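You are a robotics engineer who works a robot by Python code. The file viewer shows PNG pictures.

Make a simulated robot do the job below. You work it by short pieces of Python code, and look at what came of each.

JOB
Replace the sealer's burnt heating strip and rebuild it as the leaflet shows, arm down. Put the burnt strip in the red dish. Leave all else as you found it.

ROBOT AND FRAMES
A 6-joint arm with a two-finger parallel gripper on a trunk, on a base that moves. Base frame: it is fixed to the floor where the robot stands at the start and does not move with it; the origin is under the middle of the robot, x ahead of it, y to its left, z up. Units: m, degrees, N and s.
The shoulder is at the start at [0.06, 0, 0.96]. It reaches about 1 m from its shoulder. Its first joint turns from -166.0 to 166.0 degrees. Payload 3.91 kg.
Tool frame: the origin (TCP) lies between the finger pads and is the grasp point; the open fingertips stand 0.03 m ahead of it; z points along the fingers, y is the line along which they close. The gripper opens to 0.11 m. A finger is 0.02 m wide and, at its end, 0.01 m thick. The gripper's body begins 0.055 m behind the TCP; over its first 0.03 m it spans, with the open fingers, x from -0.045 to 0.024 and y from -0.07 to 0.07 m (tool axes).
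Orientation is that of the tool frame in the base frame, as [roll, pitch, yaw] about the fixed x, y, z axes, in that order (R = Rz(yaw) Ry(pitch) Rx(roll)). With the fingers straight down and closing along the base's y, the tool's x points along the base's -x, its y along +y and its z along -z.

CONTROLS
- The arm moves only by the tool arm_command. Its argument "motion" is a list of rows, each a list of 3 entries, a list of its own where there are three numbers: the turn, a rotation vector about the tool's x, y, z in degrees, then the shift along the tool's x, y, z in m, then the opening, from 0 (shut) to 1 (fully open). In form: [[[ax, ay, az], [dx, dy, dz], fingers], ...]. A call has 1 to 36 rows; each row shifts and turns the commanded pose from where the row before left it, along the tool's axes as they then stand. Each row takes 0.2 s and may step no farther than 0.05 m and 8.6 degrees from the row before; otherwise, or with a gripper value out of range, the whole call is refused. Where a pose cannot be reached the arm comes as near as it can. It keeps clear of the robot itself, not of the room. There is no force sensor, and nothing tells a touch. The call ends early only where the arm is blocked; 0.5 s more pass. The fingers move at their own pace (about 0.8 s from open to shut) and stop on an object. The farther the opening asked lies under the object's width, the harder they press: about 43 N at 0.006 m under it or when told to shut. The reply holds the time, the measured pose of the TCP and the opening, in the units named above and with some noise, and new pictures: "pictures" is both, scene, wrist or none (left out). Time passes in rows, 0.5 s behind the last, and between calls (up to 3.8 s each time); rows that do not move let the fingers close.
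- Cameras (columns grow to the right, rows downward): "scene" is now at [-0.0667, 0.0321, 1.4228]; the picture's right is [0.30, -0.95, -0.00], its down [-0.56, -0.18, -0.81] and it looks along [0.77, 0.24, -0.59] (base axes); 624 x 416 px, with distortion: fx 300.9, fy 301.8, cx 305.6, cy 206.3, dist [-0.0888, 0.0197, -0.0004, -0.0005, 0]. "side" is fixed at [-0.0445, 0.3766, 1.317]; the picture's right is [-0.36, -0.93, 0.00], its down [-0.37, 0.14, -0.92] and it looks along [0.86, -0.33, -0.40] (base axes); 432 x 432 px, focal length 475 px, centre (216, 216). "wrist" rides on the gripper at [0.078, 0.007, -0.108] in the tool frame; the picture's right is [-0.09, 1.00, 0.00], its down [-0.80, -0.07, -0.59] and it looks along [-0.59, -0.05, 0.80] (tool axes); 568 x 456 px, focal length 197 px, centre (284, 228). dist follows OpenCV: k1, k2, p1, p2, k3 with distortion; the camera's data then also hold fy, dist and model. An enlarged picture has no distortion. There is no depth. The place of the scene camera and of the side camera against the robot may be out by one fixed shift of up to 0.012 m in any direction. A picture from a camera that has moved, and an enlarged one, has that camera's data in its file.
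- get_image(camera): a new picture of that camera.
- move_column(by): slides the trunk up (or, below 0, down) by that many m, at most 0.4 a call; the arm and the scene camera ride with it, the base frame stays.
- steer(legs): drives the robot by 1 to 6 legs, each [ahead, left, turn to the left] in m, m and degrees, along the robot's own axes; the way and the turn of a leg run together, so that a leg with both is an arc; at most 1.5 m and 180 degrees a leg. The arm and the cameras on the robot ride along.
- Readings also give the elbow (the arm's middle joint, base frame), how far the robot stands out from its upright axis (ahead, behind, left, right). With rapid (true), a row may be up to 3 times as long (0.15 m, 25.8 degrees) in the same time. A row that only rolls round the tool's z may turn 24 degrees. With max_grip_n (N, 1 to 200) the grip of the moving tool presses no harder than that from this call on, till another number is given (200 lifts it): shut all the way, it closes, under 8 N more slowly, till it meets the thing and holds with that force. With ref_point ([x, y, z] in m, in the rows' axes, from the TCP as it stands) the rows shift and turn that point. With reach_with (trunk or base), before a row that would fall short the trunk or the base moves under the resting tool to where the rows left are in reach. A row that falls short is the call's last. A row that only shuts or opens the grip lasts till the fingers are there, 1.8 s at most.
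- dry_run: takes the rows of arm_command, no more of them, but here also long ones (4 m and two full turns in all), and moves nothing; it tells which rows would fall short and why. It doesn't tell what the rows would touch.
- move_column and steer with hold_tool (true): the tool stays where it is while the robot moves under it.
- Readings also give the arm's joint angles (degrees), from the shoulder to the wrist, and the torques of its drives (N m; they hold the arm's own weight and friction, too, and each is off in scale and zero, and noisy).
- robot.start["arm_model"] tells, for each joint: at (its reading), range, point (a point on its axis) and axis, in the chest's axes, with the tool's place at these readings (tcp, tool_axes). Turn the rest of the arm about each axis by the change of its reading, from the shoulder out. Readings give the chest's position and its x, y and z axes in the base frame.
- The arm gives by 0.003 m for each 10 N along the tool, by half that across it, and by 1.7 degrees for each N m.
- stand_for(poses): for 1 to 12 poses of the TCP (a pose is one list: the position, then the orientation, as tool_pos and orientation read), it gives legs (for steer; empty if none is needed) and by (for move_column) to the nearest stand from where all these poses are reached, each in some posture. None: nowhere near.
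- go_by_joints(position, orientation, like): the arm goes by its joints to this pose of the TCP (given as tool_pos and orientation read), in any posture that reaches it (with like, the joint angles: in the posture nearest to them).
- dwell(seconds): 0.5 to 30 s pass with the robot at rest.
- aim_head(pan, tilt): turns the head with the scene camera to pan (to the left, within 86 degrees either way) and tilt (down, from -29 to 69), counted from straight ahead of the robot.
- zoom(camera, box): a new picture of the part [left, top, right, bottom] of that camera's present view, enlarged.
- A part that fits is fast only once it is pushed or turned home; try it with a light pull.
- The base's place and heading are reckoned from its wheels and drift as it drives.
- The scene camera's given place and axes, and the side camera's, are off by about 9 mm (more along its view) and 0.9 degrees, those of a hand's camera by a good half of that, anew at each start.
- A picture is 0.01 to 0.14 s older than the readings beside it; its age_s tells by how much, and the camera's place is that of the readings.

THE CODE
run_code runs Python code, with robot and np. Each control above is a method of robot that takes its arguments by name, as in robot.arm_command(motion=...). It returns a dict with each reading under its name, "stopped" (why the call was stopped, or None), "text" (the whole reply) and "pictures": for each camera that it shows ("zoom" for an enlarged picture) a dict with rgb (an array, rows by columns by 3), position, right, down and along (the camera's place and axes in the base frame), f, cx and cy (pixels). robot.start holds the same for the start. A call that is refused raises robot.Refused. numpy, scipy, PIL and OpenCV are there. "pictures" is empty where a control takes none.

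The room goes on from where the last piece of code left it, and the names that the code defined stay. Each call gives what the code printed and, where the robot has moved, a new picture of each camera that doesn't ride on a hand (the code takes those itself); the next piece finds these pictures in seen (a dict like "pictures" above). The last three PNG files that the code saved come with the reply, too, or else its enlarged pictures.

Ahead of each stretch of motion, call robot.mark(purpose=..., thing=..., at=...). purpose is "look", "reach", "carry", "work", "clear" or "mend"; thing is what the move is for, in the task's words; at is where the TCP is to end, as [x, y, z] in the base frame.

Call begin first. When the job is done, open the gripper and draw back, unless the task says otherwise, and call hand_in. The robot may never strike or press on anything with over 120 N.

Request:
begin()

```text
The code runs in /workdir/runs/start0.
time: 0.0
tool_pos: [0.4323, -0.0711, 1.0523]
orientation: [-180.0, 0.0, 180.0]
gripper_width: 0.1097
joint angles: [1.1, 11.4, 0.0, 92.4, 0.0, 76.2, -1.1]
joint torques: [-0.39, -10.82, 1.11, -8.96, -1.08, 0.01, 0.05]
elbow: [0.0978, -0.0024, 1.3901]
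trunk travel left (down, up): [-0.375, 0.165]
robot x, y, heading: [-0.0013, 0.0012, 0.0]
stands out: [0.478, 0.28, 0.28, 0.28]
chest position: [0.0007, -0.0005, 0.9595]
chest axes: [[1.0, 0.0, -0.0004], [0.0, 1.0, 0.0001], [0.0004, -0.0001, 1.0]]
head pan, tilt: [17.4, 35.9]
at 0 s; pictures: scene, side
```

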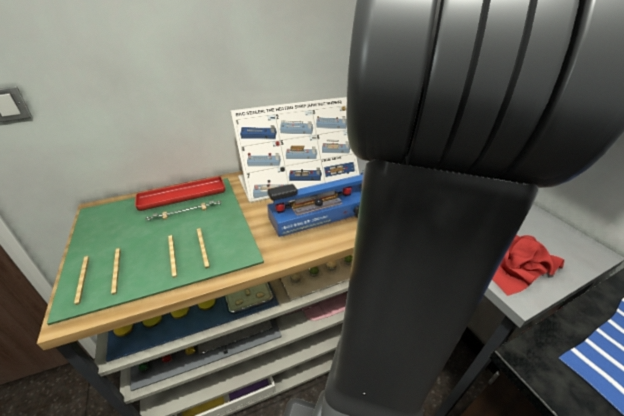

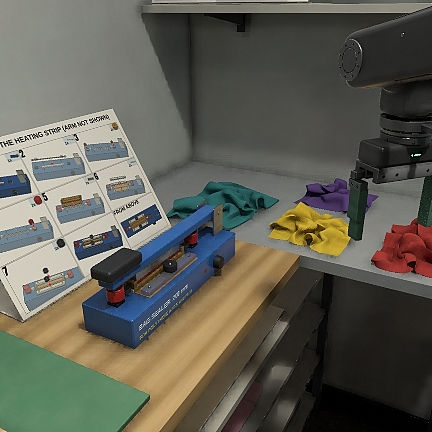

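```python
from PIL import Image
import json
print(robot.start.keys())
print(robot.start['arm_model'])
for k,v in robot.start['pictures'].items():
    print(k,{a:b for a,b in v.items() if a!='rgb'})
z=robot.zoom(camera='scene',box=[225,90,365,205])
print(z['text'])
Image.fromarray(z['pictures']['zoom']['rgb']).save('a.png')
z=robot.zoom(camera='side',box=[0,100,190,320])
Image.fromarray(z['pictures']['zoom']['rgb']).save('b.png')
z=robot.zoom(camera='side',box=[70,190,250,360])
Image.fromarray(z['pictures']['zoom']['rgb']).save('c.png')
```

```text
dict_keys(['stopped', 'text', 'time', 'tool_pos', 'orientation', 'gripper_width', 'joint angles', 'joint torques', 'elbow', 'trunk travel left (down, up)', 'robot x, y, heading', 'stands out', 'chest position', 'chest axes', 'head pan, tilt', 'pictures', 'arm_model'])
{'at': [1.05, 11.35, 0.0, 92.4, 0.0, 76.25, -1.06], 'range': [[-164.0, 164.0], [-84.0, 118.0], [0.0, 0.0], [2.0, 152.0], [-164.0, 164.0], [-115.0, 115.0], [-172.0, 172.0]], 'point': [[0.0597, 0.0001, -0.1799], [0.0596, 0.0001, 0.0001], [0.0849, -0.0004, 0.1266], [0.095, -0.0005, 0.4316], [0.195, -0.0024, 0.3557], [0.4316, -0.0718, 0.2976], [0.4316, -0.0719, 0.2276]], 'axis': [[0.0004, -0.0001, -1.0], [0.0184, 0.9998, -0.0001], [0.0, 0.0, 0.0], [0.0184, 0.9998, -0.0001], [0.9713, -0.0179, -0.2373], [0.0184, 0.9998, -0.0002], [0.0004, -0.0002, -1.0]], 'slides': [False, False, False, False, False, False, False], 'tcp': [0.4317, -0.0719, 0.0926], 'tool_axes': [[-1.0, -0.0001, -0.0004], [-0.0001, 1.0, -0.0002], [0.0004, -0.0002, -1.0]]}
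scene {'position': array([-0.0667,  0.0321,  1.4228]), 'right': array([ 2.992e-01, -9.542e-01, -2.000e-04]), 'down': array([-0.5604, -0.1755, -0.8094]), 'along': array([ 0.7723,  0.2423, -0.5873]), 'f': 300.9, 'cx': 305.6, 'cy': 206.3, 'fy': 301.8, 'dist': array([-0.0888,  0.0197, -0.0004, -0.0005,  0.    ]), 'model': 'radial', 'age_s': 0.097}
wrist {'position': array([ 0.3543, -0.065 ,  1.1599]), 'right': array([8.760e-02, 9.961e-01, 6.000e-04]), 'down': array([ 0.8021, -0.0709,  0.593 ]), 'along': array([ 0.5908, -0.0516, -0.8052]), 'f': 197.2, 'cx': 284.0, 'cy': 228.0, 'age_s': 0.12}
side {'position': array([-0.0445,  0.3766,  1.317 ]), 'right': array([-0.3556, -0.9346,  0.    ]), 'down': array([-0.3716,  0.1414, -0.9176]), 'along': array([ 0.8576, -0.3263, -0.3976]), 'f': 474.7, 'cx': 216.0, 'cy': 216.0, 'age_s': 0.118}
3.54 times; it has an f, cx and cy of its own
at 0 s; pictures: a.png, b.png, c.png
```

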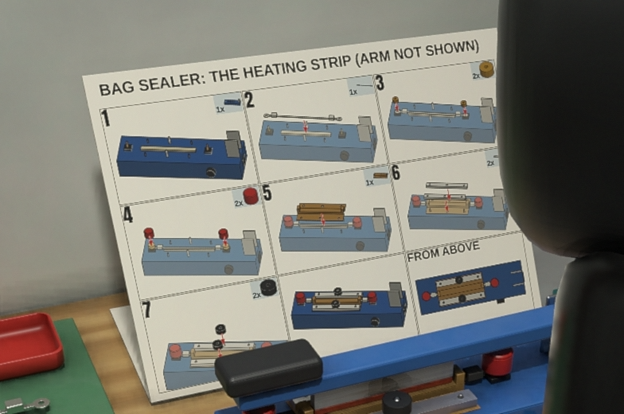

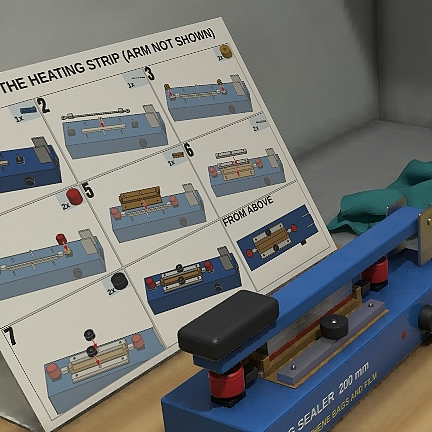

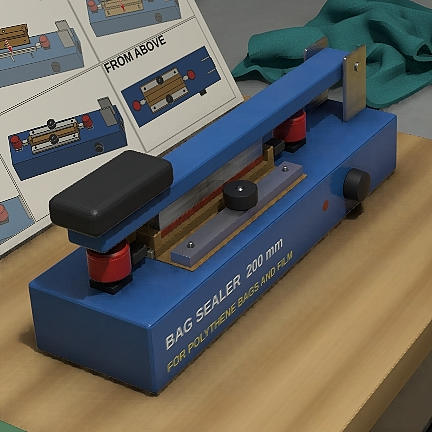

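```python
def zs(cam,box,name,scale=None):
    z=robot.zoom(camera=cam,box=box)
    p=z['pictures']['zoom']
    im=Image.fromarray(p['rgb'])
    if scale: im=im.resize((int(im.width*scale),int(im.height*scale)),Image.LANCZOS)
    im.save(name)
    return p
zs('scene',[235,108,315,161],'a.png',2)
zs('scene',[280,100,360,153],'b.png',2)
zs('scene',[240,148,340,208],'c.png',2)
```

```text
at 0 s; pictures: a.png, b.png, c.png
```

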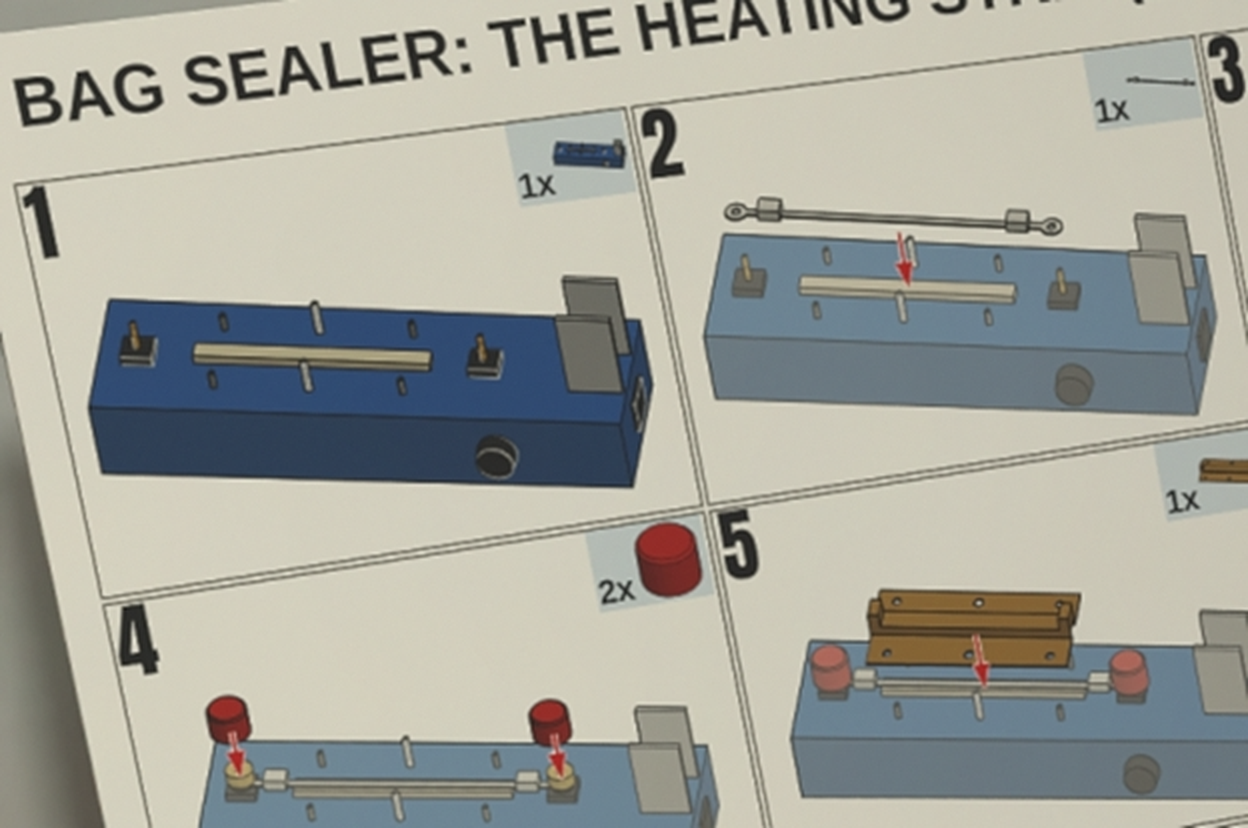

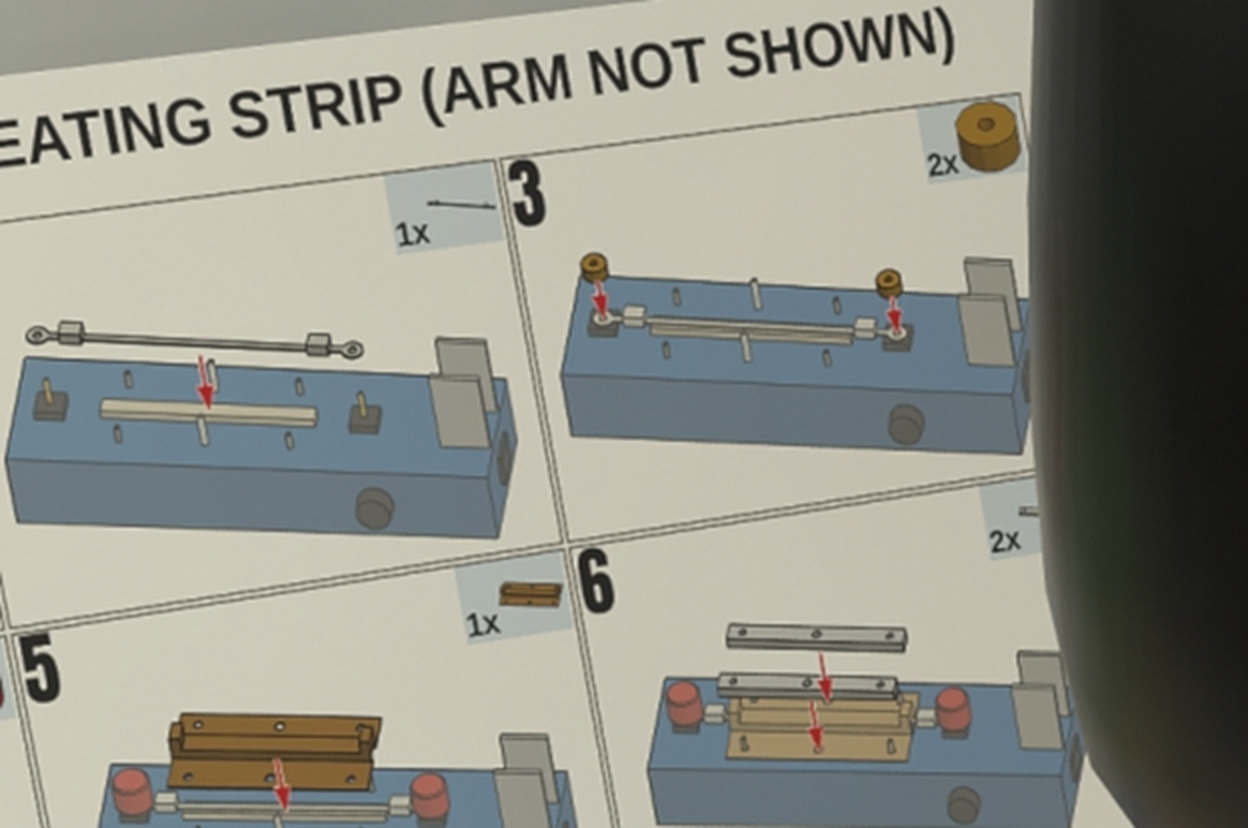

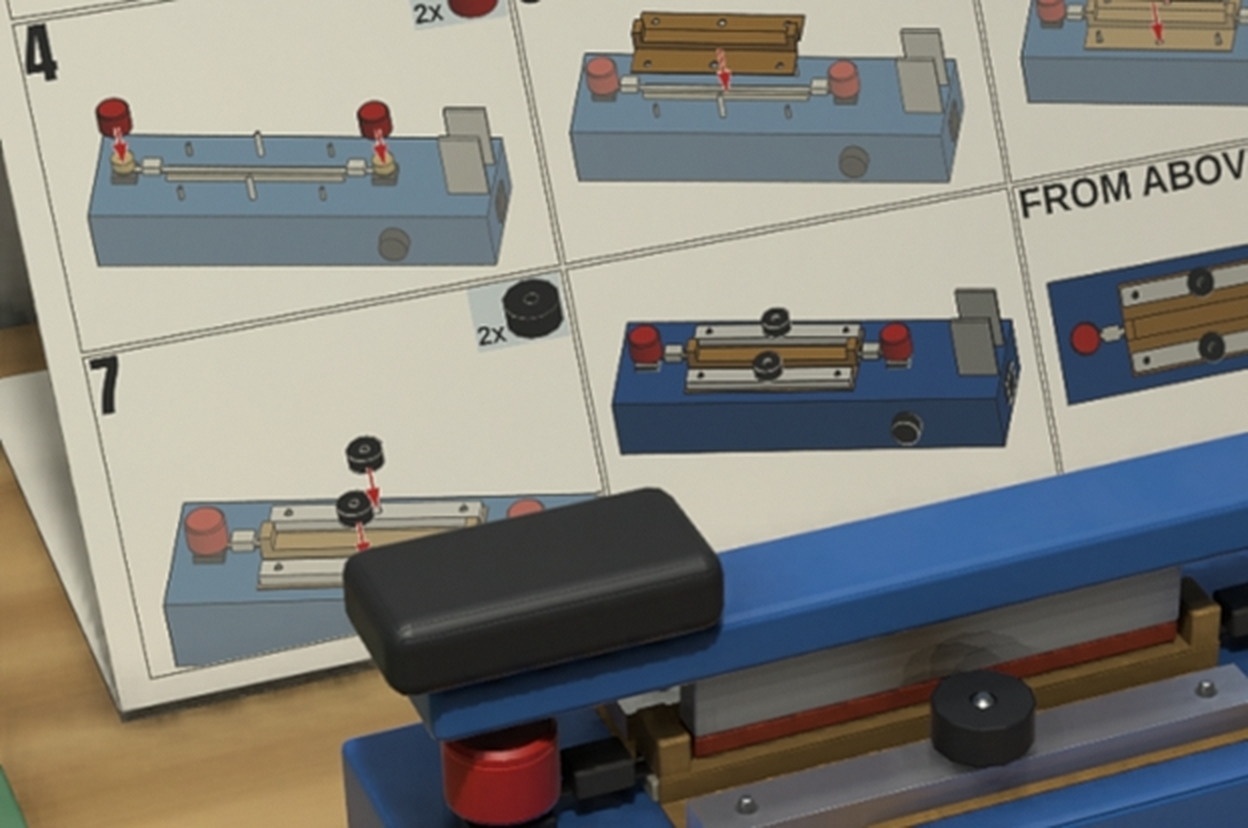

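```python
zs('side',[5,125,80,200],'a.png',2)
zs('side',[70,115,150,195],'b.png',2)
zs('side',[50,175,130,255],'c.png',2)
```

```text
at 0 s; pictures: a.png, b.png, c.png
```

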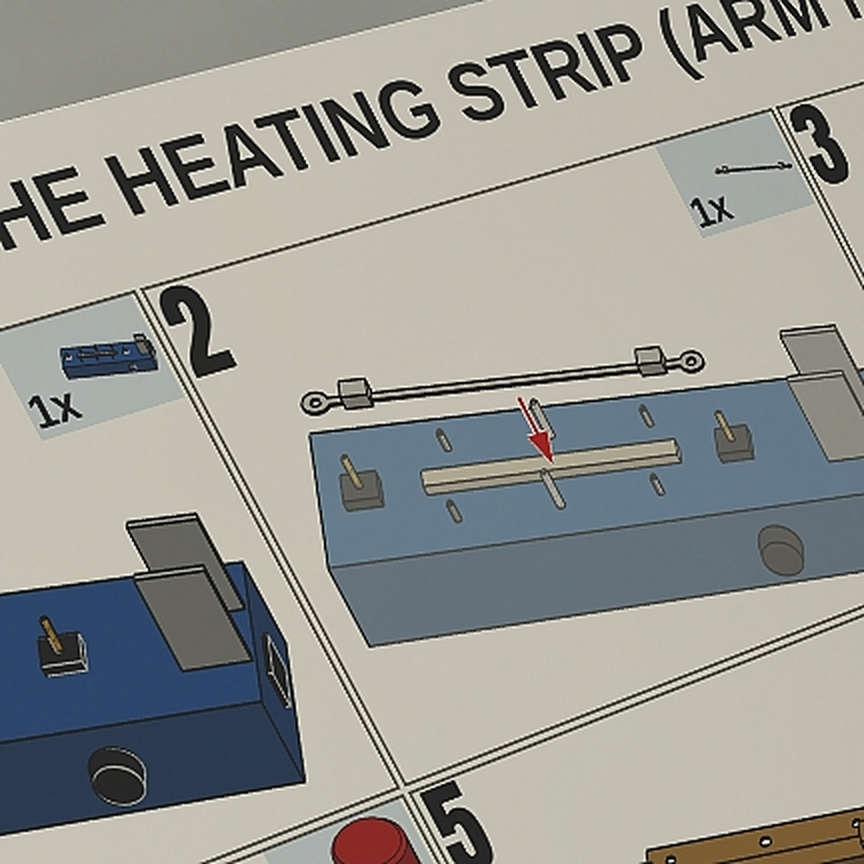

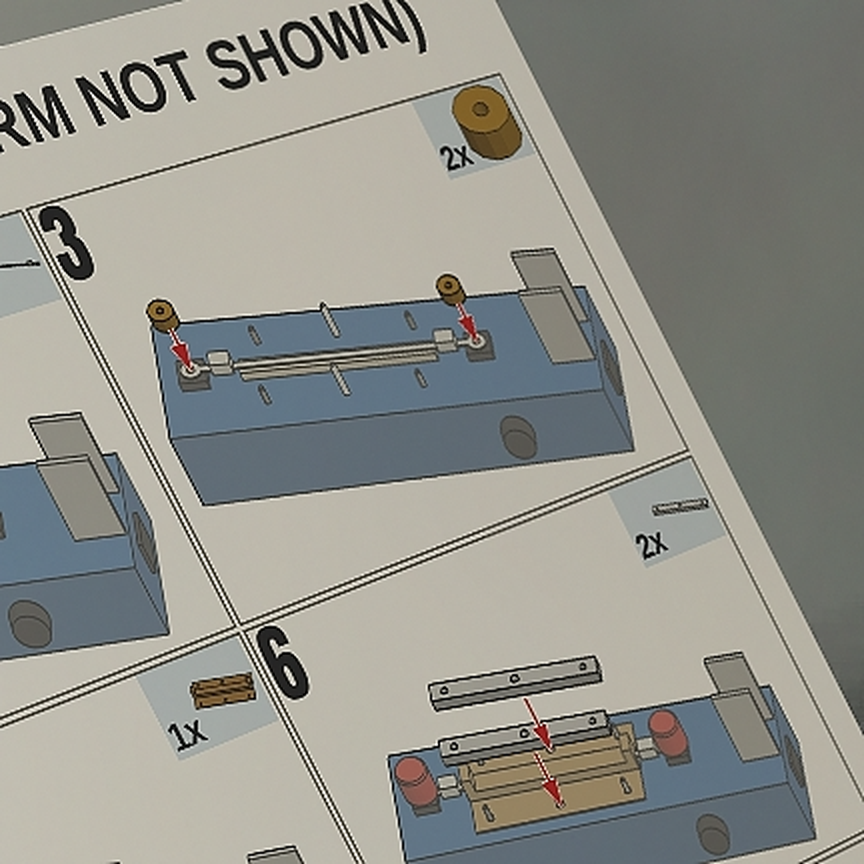

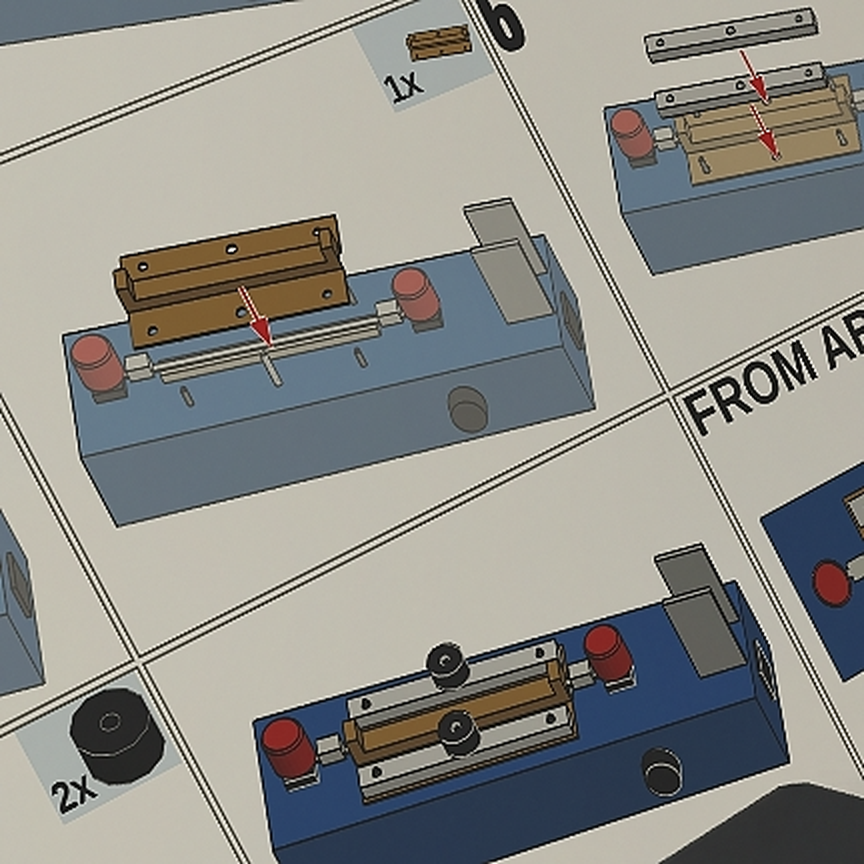

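```python
zs('scene',[125,165,235,238],'a.png',2)
zs('scene',[60,200,240,320],'b.png',2)
zs('scene',[260,170,365,240],'c.png',2)
```

```text
at 0 s; pictures: a.png, b.png, c.png
```

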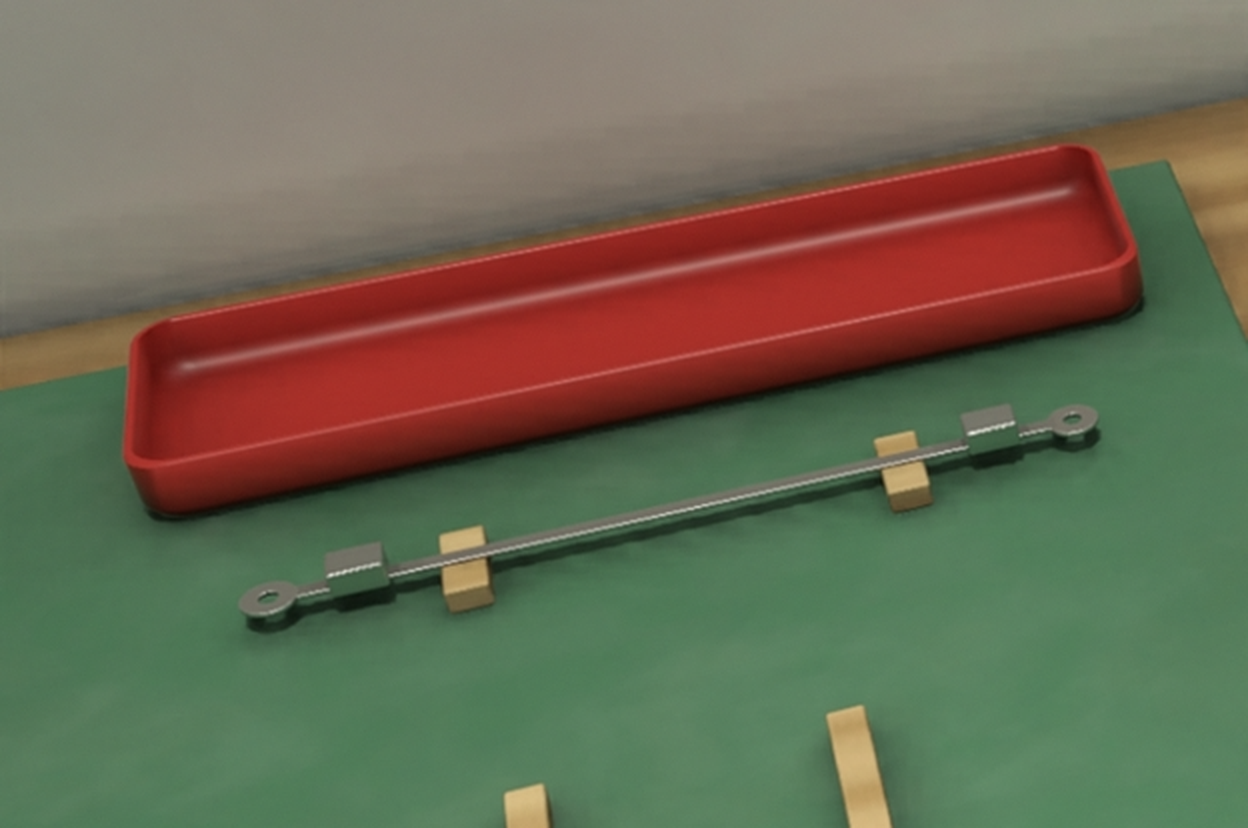

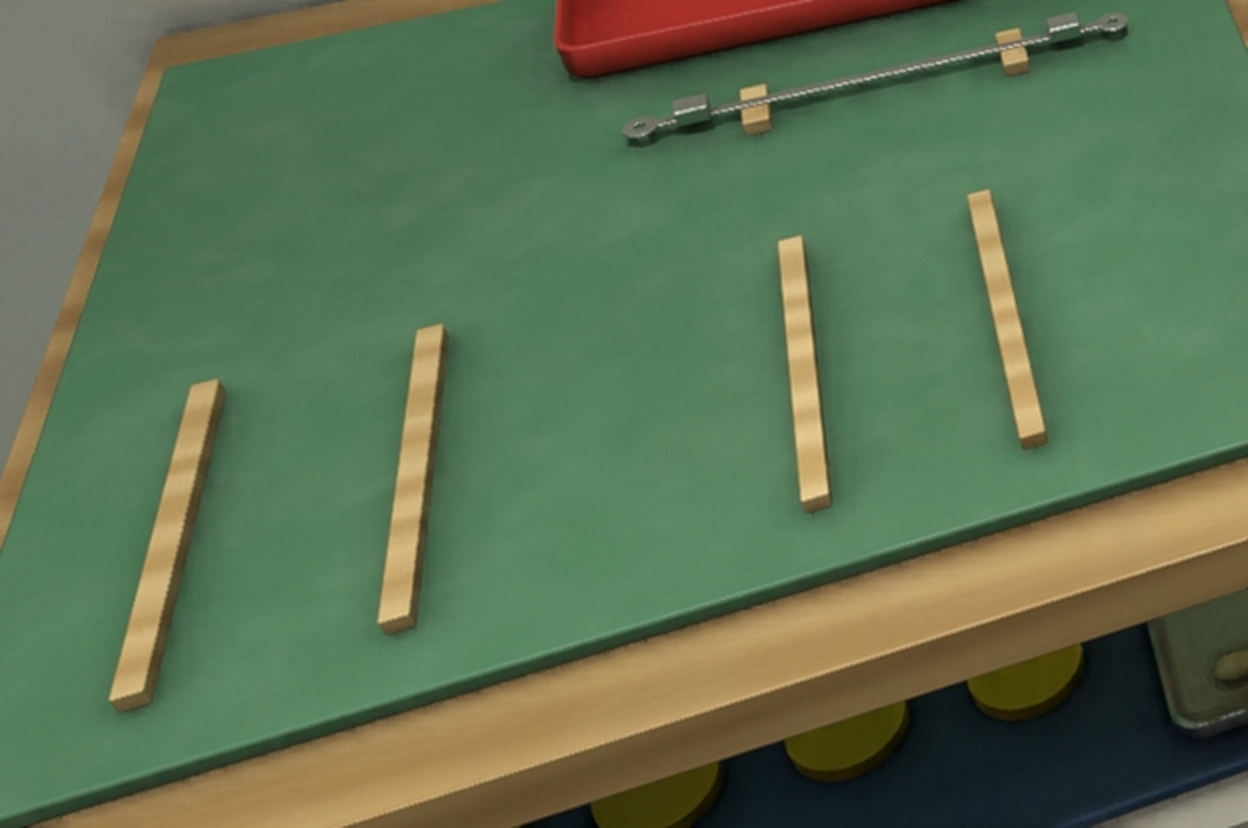

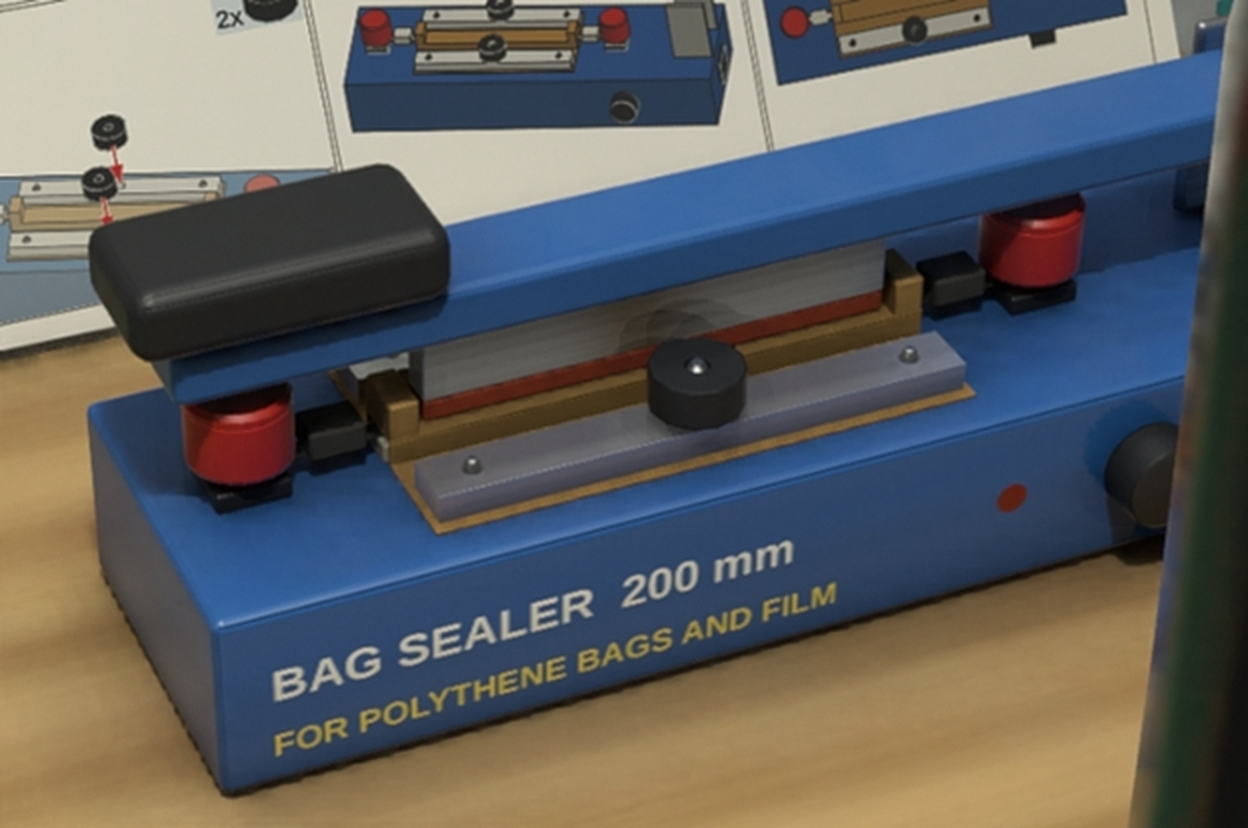

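```python
r=robot.get_image(camera='wrist')
Image.fromarray(r['pictures']['wrist']['rgb']).resize((1136,912),Image.LANCZOS).save('a.png')
pS1=zs('side',[75,235,160,320],'b.png',2)
pS2=zs('side',[155,195,240,280],'c.png',2)
```

```text
at 0 s; pictures: a.png, b.png, c.png
```

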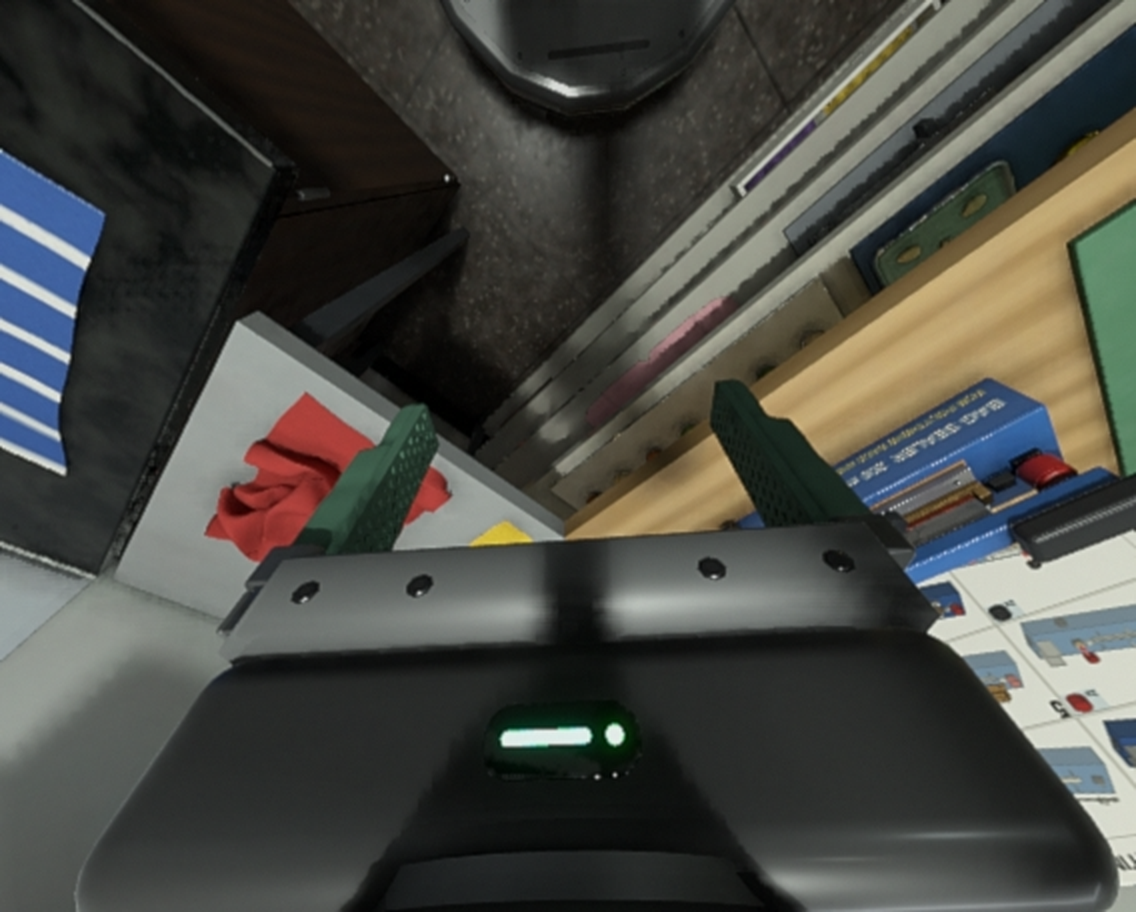

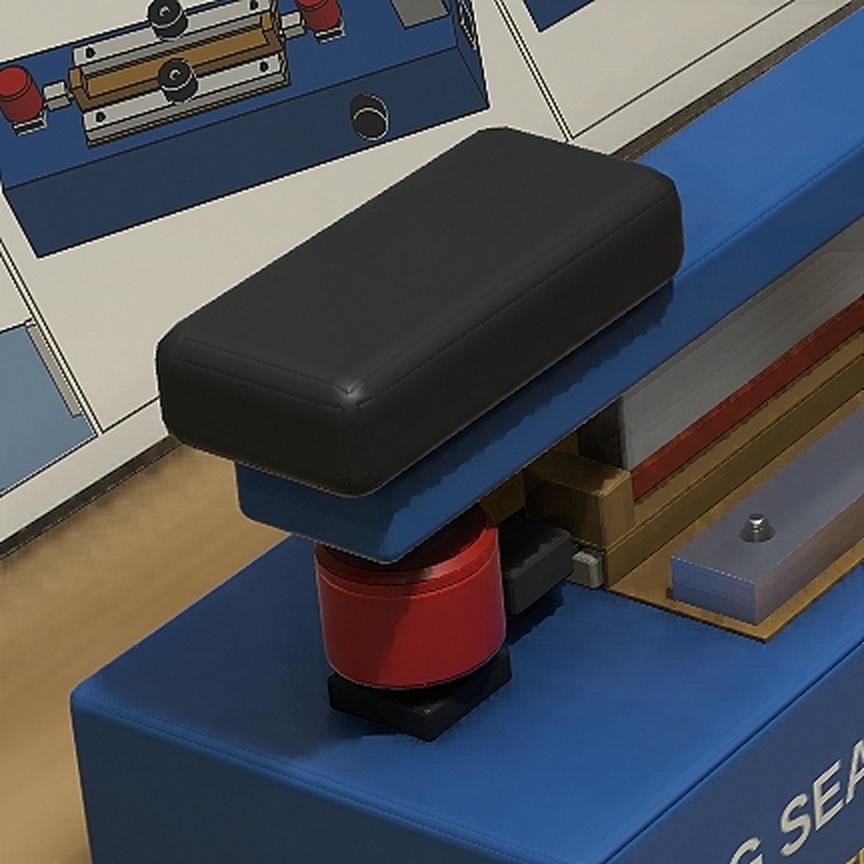

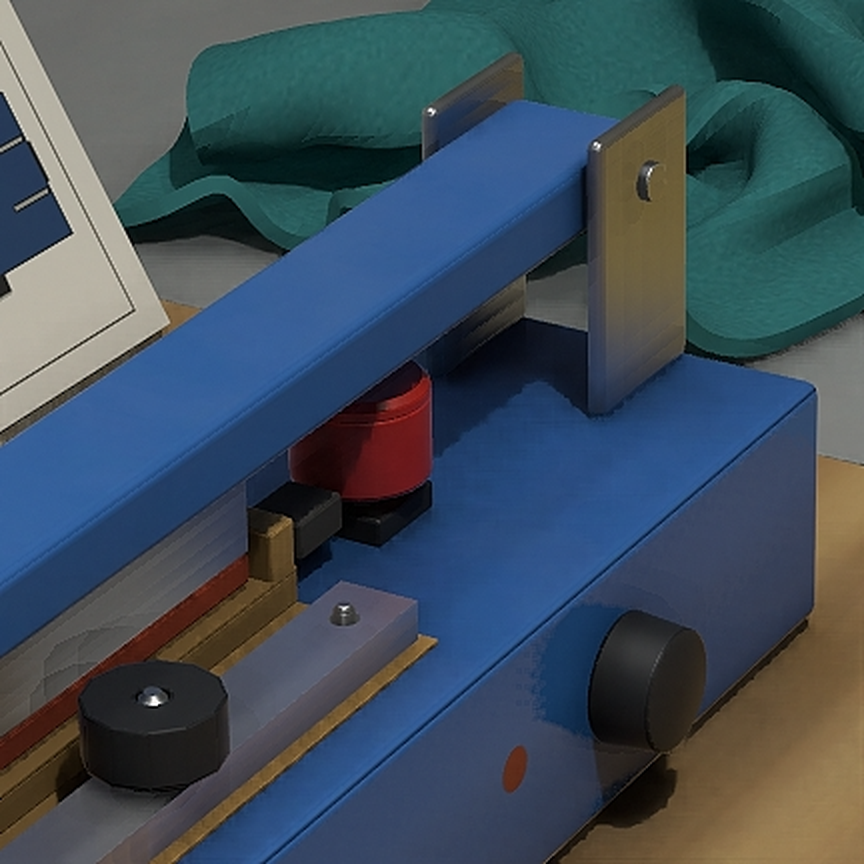

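```python
import cv2
from scipy.spatial.transform import Rotation as Rot
from scipy.optimize import least_squares
np.set_printoptions(precision=4,suppress=True,linewidth=150)
P={}
def Z(cam,box,key,scale=2,save=True):
    z=robot.zoom(camera=cam,box=[int(round(b)) for b in box])
    p=dict(z['pictures']['zoom']); p['s']=scale; p['cam']=cam
    P[key]=p
    if save:
        im=Image.fromarray(p['rgb']); im=im.resize((int(im.width*scale),int(im.height*scale)),Image.LANCZOS); im.save(key+'.png')
    return p
def ray(p,u,v):
    s=p.get('s',1)
    u=(u+0.5)/s-0.5; v=(v+0.5)/s-0.5
    x=(u-p['cx'])/p['f']; y=(v-p['cy'])/p.get('fy',p['f'])
    if 'dist' in p and p['dist'] is not None:
        x,y=cv2.undistortPoints(np.array([[[x,y]]],float),np.eye(3),np.array(p['dist'],float))[0,0]
    d=x*np.array(p['right'])+y*np.array(p['down'])+np.array(p['along'])
    return np.array(p['position']),d/np.linalg.norm(d)
def tri(*rs):
    A=np.zeros((3,3));b=np.zeros(3)
    for o,d in rs:
        M=np.eye(3)-np.outer(d,d);A+=M;b+=M@o
    x=np.linalg.solve(A,b)
    return x,[round(float(np.linalg.norm(np.cross(x-o,d))),4) for o,d in rs]
def onz(r,z):
    o,d=r; return o+d*(z-o[2])/d[2]
Z('scene',[260,170,365,240],'sc1',2,False)
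Z('side',[70,190,250,360],'sd0',1,False)
Z('side',[75,235,160,320],'sd1',2,False)
Z('side',[155,195,240,280],'sd2',2,False)
for k in P: print(k,{a:b for a,b in P[k].items() if a!='rgb'},P[k]['rgb'].shape)
pairs={'pinL':(('sc1',472,461),('sd1',757,520)),
'pinR':(('sc1',908,351),('sd2',344,609)),
'knob':(('sc1',697,365),('sd2',152,696)),
'cornerBL':(('sc1',92,408),('sd1',75,697)),
'coverFL':(('sc1',441,532),('sd1',766,639)),
'coverFR':(('sc1',974,393),('sd2',436,639)),
'lamp':(('sc1',1012,498),('sd2',515,769)),
'FLbot':(('sc1',230,796),('sd0',156,395)),
'FLtop':(('sc1',221,627),('sd0',147,325)),
}
for k,v in pairs.items():
    print(k,*tri(*[ray(P[a],u,w) for a,u,w in v]))
```

```text
sc1 {'position': array([-0.0667,  0.0321,  1.4228]), 'right': array([ 0.2992, -0.9542, -0.0002]), 'down': array([-0.5604, -0.1755, -0.8094]), 'along': array([ 0.7723,  0.2423, -0.5873]), 'f': 1775.9, 'cx': 270.7, 'cy': 214.6, 'age_s': 0.097, 's': 2, 'cam': 'scene'} (414, 624, 3)
sd0 {'position': array([-0.0445,  0.3766,  1.317 ]), 'right': array([-0.3556, -0.9346,  0.    ]), 'down': array([-0.3716,  0.1414, -0.9176]), 'along': array([ 0.8576, -0.3263, -0.3976]), 'f': 1139.3, 'cx': 350.4, 'cy': 74.4, 'age_s': 0.118, 's': 1, 'cam': 'side'} (432, 432, 3)
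sd1 {'position': array([-0.0445,  0.3766,  1.317 ]), 'right': array([-0.3556, -0.9346,  0.    ]), 'down': array([-0.3716,  0.1414, -0.9176]), 'along': array([ 0.8576, -0.3263, -0.3976]), 'f': 2412.7, 'cx': 716.6, 'cy': -96.6, 'age_s': 0.118, 's': 2, 'cam': 'side'} (432, 432, 3)
sd2 {'position': array([-0.0445,  0.3766,  1.317 ]), 'right': array([-0.3556, -0.9346,  0.    ]), 'down': array([-0.3716,  0.1414, -0.9176]), 'along': array([ 0.8576, -0.3263, -0.3976]), 'f': 2412.7, 'cx': 310.0, 'cy': 106.7, 'age_s': 0.118, 's': 2, 'cam': 'side'} (432, 432, 3)
pinL [0.5712 0.2497 0.9285] [0.003, 0.003]
pinR [0.6479 0.162  0.9275] [0.003, 0.003]
knob [0.6105 0.2059 0.9389] [0.0029, 0.0029]
cornerBL [0.5774 0.35   0.9176] [0.0026, 0.0026]
coverFL [0.5566 0.2525 0.9173] [0.0028, 0.0028]
coverFR [0.6494 0.1451 0.9175] [0.0032, 0.0032]
lamp [0.6445 0.1326 0.8917] [0.0034, 0.0034]
FLbot [0.5084 0.2892 0.867 ] [0.0035, 0.0035]
FLtop [0.5122 0.2903 0.9151] [0.0037, 0.0037]
at 0 s; pictures: 018_zoom.png, 019_zoom.png, 020_zoom.png
```

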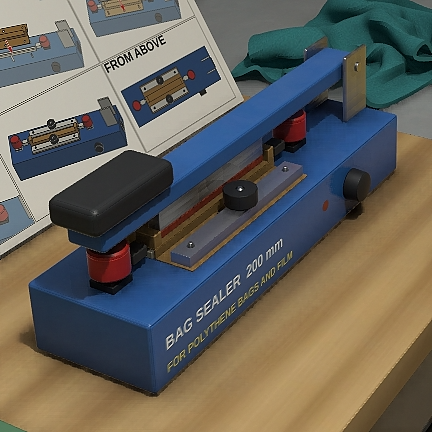

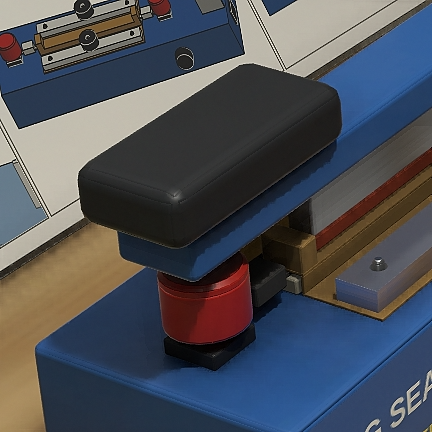

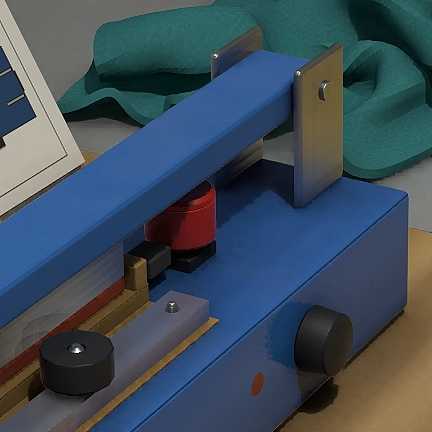

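```python
S0=dict(robot.start['pictures']['scene']); D0=dict(robot.start['pictures']['side']); W0=dict(robot.start['pictures']['wrist'])
Z('scene',[125,165,235,238],'sc2',2,False)
Z('scene',[60,200,240,320],'sc3',2,False)
ang=np.radians(-48.9)
U=np.array([np.cos(ang),np.sin(ang),0]);V=np.array([-np.sin(ang),np.cos(ang),0])
def uv(p): return np.array([p@U,p@V,p[2]])
zt=0.866
for k,(key,u,v,z) in {'tblFL':(None,39,341,zt),'tblBL':(None,80,203,zt),'tblF':(None,352,251,zt),'matFR':(None,263,262,zt),'matFL':(None,48,322,zt),'matBR':(None,228,178,zt),
 'leafL':(None,249,201,zt),'leafTL':(None,231,110,zt+.24),
 'dishFL':('sc2',150,515,zt),'dishFR':('sc2',1140,308,zt),'dishBLtop':('sc2',145,322,zt+.02),'eyeL':('sc2',268,598,zt+.01),'eyeR':('sc2',1073,417,zt+.01),
 'r1f':('sc3',130,697,zt+.01),'r1b':('sc3',205,382,zt+.01),'r2f':('sc3',396,620,zt+.01),'r2b':('sc3',430,326,zt+.01),'r3f':('sc3',815,497,zt+.01),'r3b':('sc3',790,238,zt+.01),'r4f':('sc3',1031,434,zt+.01),'r4b':('sc3',978,192,zt+.01)}.items():
    p=onz(ray(P[key] if key else S0,u,v),z); print(k,p,uv(p))
for k,v in pairs.items():
    print(k,uv(tri(*[ray(P[a],u,w) for a,u,w in v])[0]))
print('side: tblFR',uv(onz(ray(D0,299,256),zt)),'leafR',uv(onz(ray(D0,171,228),zt)),'leafL',uv(onz(ray(D0,24,320),zt)))
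print('sealer FRtop',uv(onz(ray(P['sd2'],815,388),0.916)),'hinge plate base',uv(onz(ray(P['sd2'],598,414),0.916)),uv(onz(ray(P['sd2'],686,352),0.916)))
print('tool',uv(np.array(robot.start['tool_pos'])))
```

```text
tblFL [0.0556 0.6419 0.866 ] [-0.4472  0.4639  0.866 ]
tblBL [0.4567 0.9898 0.866 ] [-0.4457  0.9948  0.866 ]
tblF [0.5118 0.0859 0.866 ] [0.2717 0.4421 0.866 ]
matFR [0.4058 0.293  0.866 ] [0.046  0.4984 0.866 ]
matFL [0.0943 0.6652 0.866 ] [-0.4393  0.5083  0.866 ]
matBR [0.748  0.5841 0.866 ] [0.0516 0.9476 0.866 ]
leafL [0.6385 0.4455 0.866 ] [0.084 0.774 0.866]
leafTL [0.7884 0.5567 1.106 ] [0.0988 0.9601 1.106 ]
dishFL [0.4838 0.7637 0.866 ] [-0.2575  0.8666  0.866 ]
dishFR [0.6646 0.5483 0.866 ] [0.0237 0.8612 0.866 ]
dishBLtop [0.5423 0.8106 0.886 ] [-0.2543  0.9415  0.886 ]
eyeL [0.4528 0.6921 0.876 ] [-0.2238  0.7962  0.876 ]
eyeR [0.5938 0.5282 0.876 ] [-0.0077  0.7947  0.876 ]
r1f [0.1503 0.6354 0.876 ] [-0.38   0.531  0.876]
r1b [0.2683 0.7397 0.876 ] [-0.381   0.6884  0.876 ]
r2f [0.2012 0.5762 0.876 ] [-0.3019  0.5304  0.876 ]
r2b [0.3197 0.6802 0.876 ] [-0.3024  0.6881  0.876 ]
r3f [0.2908 0.4732 0.876 ] [-0.1655  0.5302  0.876 ]
r3b [0.4087 0.5756 0.876 ] [-0.1651  0.6864  0.876 ]
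r4f [0.3416 0.4145 0.876 ] [-0.0877  0.5299  0.876 ]
r4b [0.4593 0.5162 0.876 ] [-0.0871  0.6854  0.876 ]
pinL [0.1874 0.5946 0.9285]
pinR [0.3038 0.5948 0.9275]
knob [0.2462 0.5954 0.9389]
cornerBL [0.1158 0.6652 0.9176]
coverFL [0.1756 0.5854 0.9173]
coverFR [0.3176 0.5848 0.9175]
lamp [0.3238 0.5728 0.8917]
FLbot [0.1163 0.5732 0.867 ]
FLtop [0.1179 0.5768 0.9151]
side: tblFR [0.5059 0.4626 0.866 ] leafR [0.4974 0.7614 0.866 ] leafL [0.0957 0.7773 0.866 ]
sealer FRtop [0.4466 0.5766 0.916 ] hinge plate base [0.4168 0.6081 0.916 ] [0.4495 0.6061 0.916 ]
tool [0.3378 0.279  1.0523]
at 0 s; pictures: 021_zoom.png, 022_zoom.png
```

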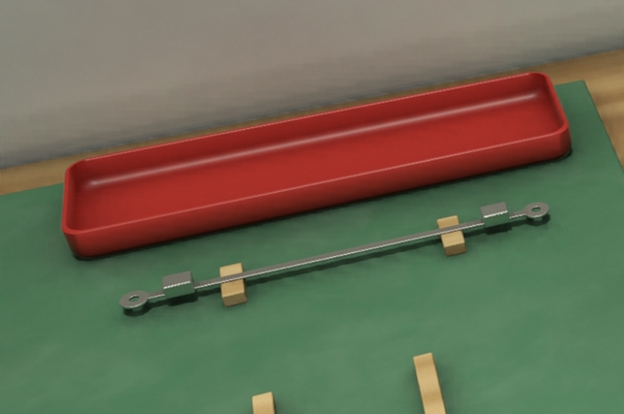

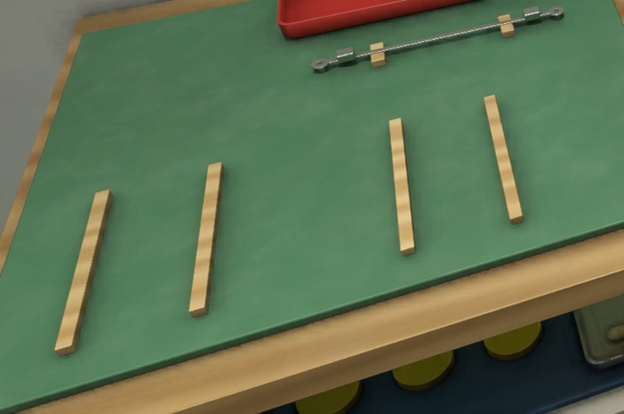

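```python
Z('scene',[90,250,390,416],'a',2)
Z('wrist',[300,0,568,215],'b',2)
def Rtool(yaw_deg):
    # fingers down; yaw 0 => tool x = -X
    return Rot.from_euler('z',yaw_deg,degrees=True).as_matrix()@np.diag([-1.,1,-1])
def W(u,v,z): return U*u+V*v+np.array([0,0,z])
def eul(R): return Rot.from_matrix(R).as_euler('xyz',degrees=True)
poses=[list(W(-0.2,0.9,0.91))+list(eul(Rtool(-48.9))), list(W(0.355,0.62,0.96))+list(eul(Rtool(-48.9))), list(W(-0.34,0.6,0.91))+list(eul(Rtool(-48.9)))]
print(robot.stand_for(poses=[[float(x) for x in p] for p in poses])['text'])
```

```text
legs: [[0.075, 0.225, 0.0]]
by: 0.1
at 0 s; pictures: scene, side, a.png, b.png
```

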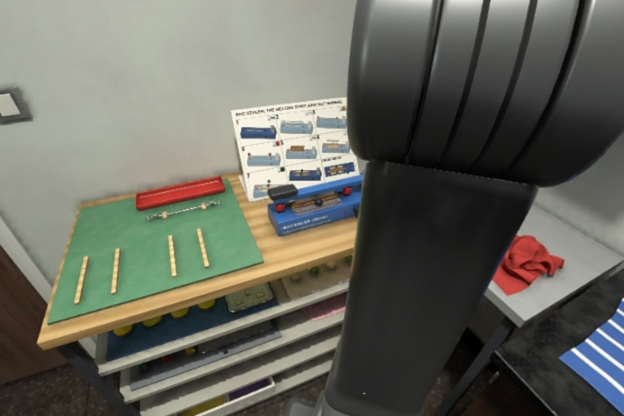

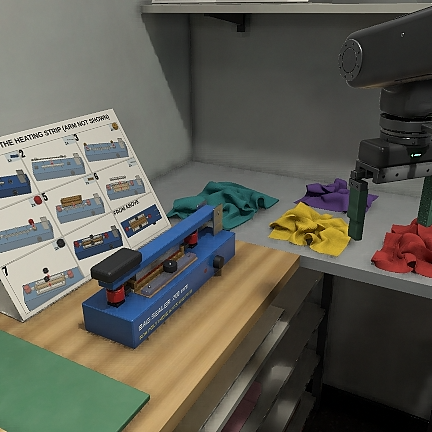

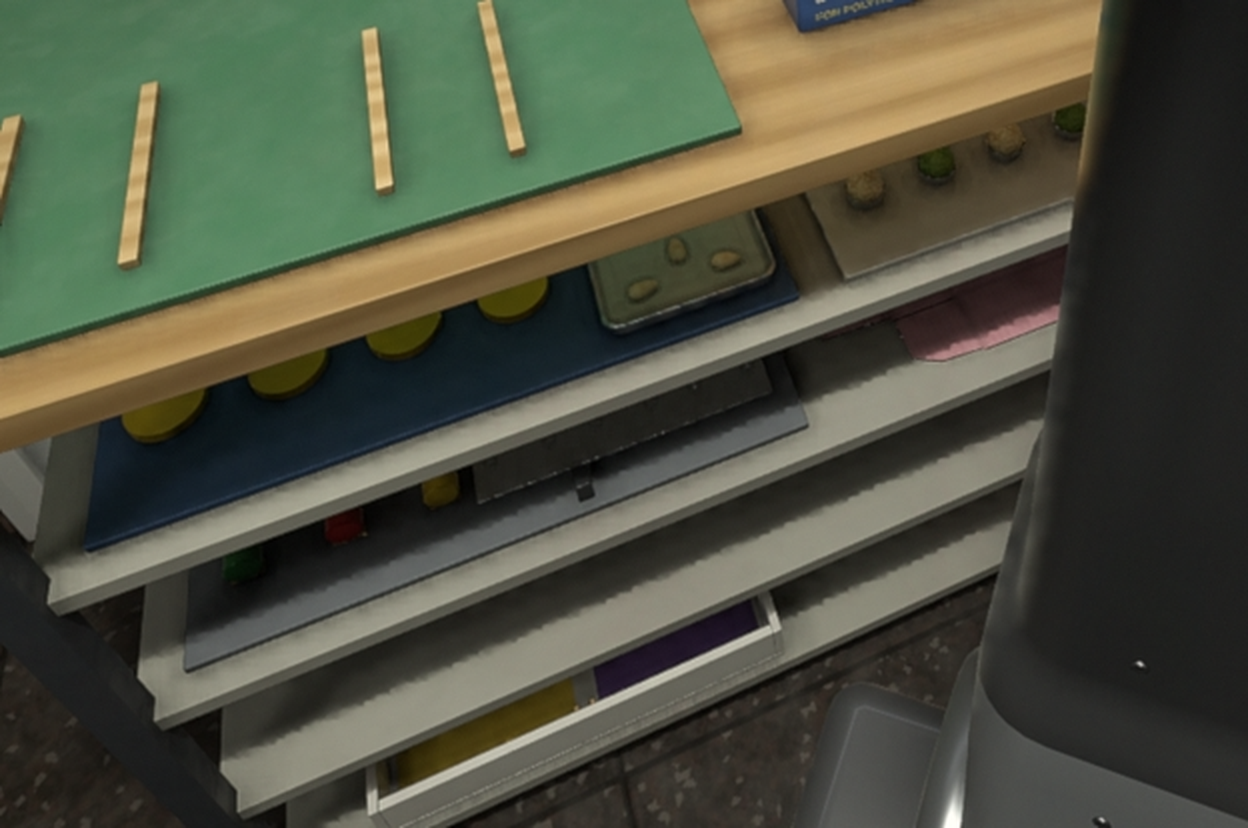

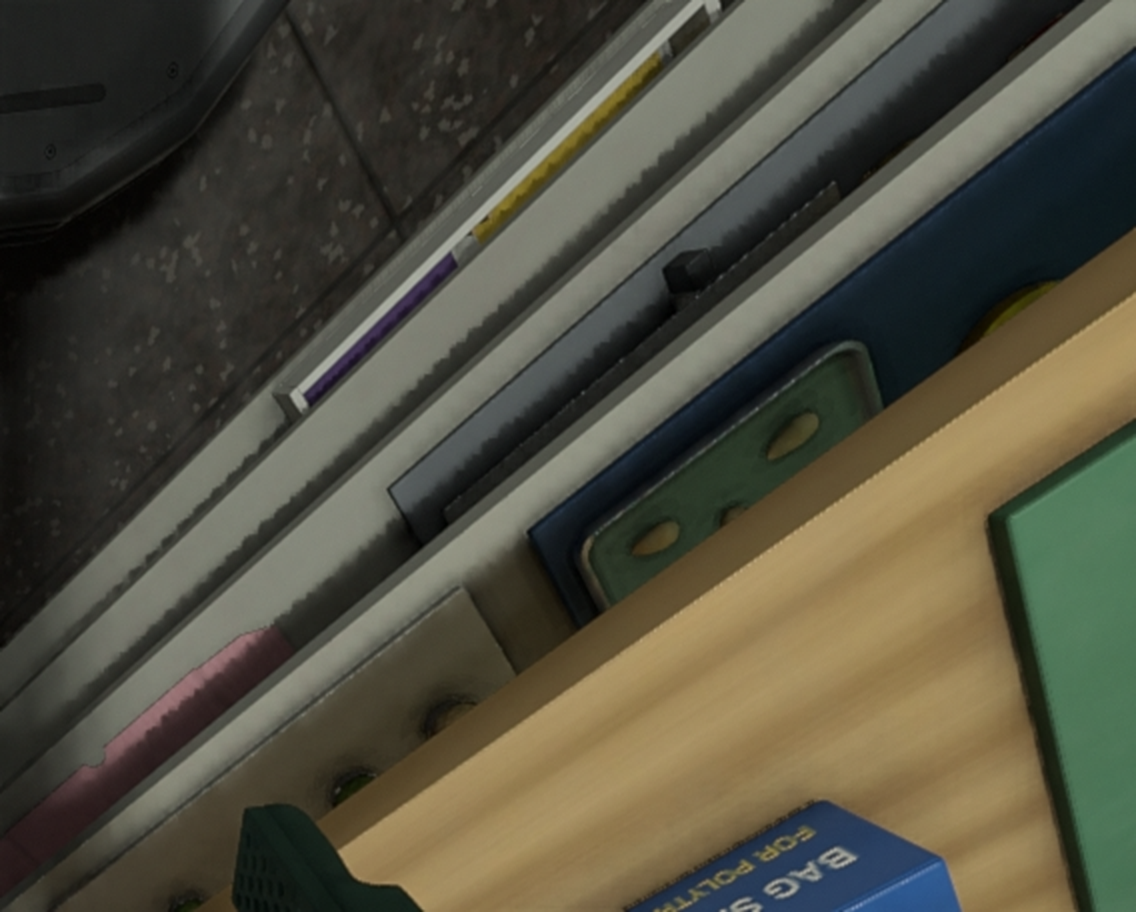

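```python
for k,(a,b) in {'tray':((778,630),(293,394)),'grey':((807,426),(389,489)),'blue':((798,297),(529,532)),'beige':((845,279),(463,587)),'mat':((739,129),(1003,515)),'sealerFL':((799,29),(818,801))}.items():
    x,e=tri(ray(P['a'],*a),ray(P['b'],*b)); print(k,uv(x),e)
print(uv(W(0.0,0.15,0)),W(0.0,0.15,0))
```

```text
tray [0.0354 0.5368 0.0618] [0.0049, 0.0049]
grey [0.091  0.5533 0.3957] [0.0043, 0.0043]
blue [0.0922 0.5524 0.592 ] [0.0036, 0.0036]
beige [0.1346 0.5534 0.5919] [0.0035, 0.0035]
mat [0.0538 0.5302 0.8302] [0.0024, 0.0024]
sealerFL [0.1276 0.6161 0.8246] [0.0033, 0.0033]
[-0.    0.15  0.  ] [0.113  0.0986 0.    ]
at 0 s; pictures: none, as the robot has not moved
```

```python
Z('wrist',[400,170,568,305],'w1',2)
Z('side',[282,130,432,280],'sd3',2)
Z('side',[60,290,200,430],'sd4',2)
```

```text
at 0 s; pictures: w1.png, sd3.png, sd4.png
```

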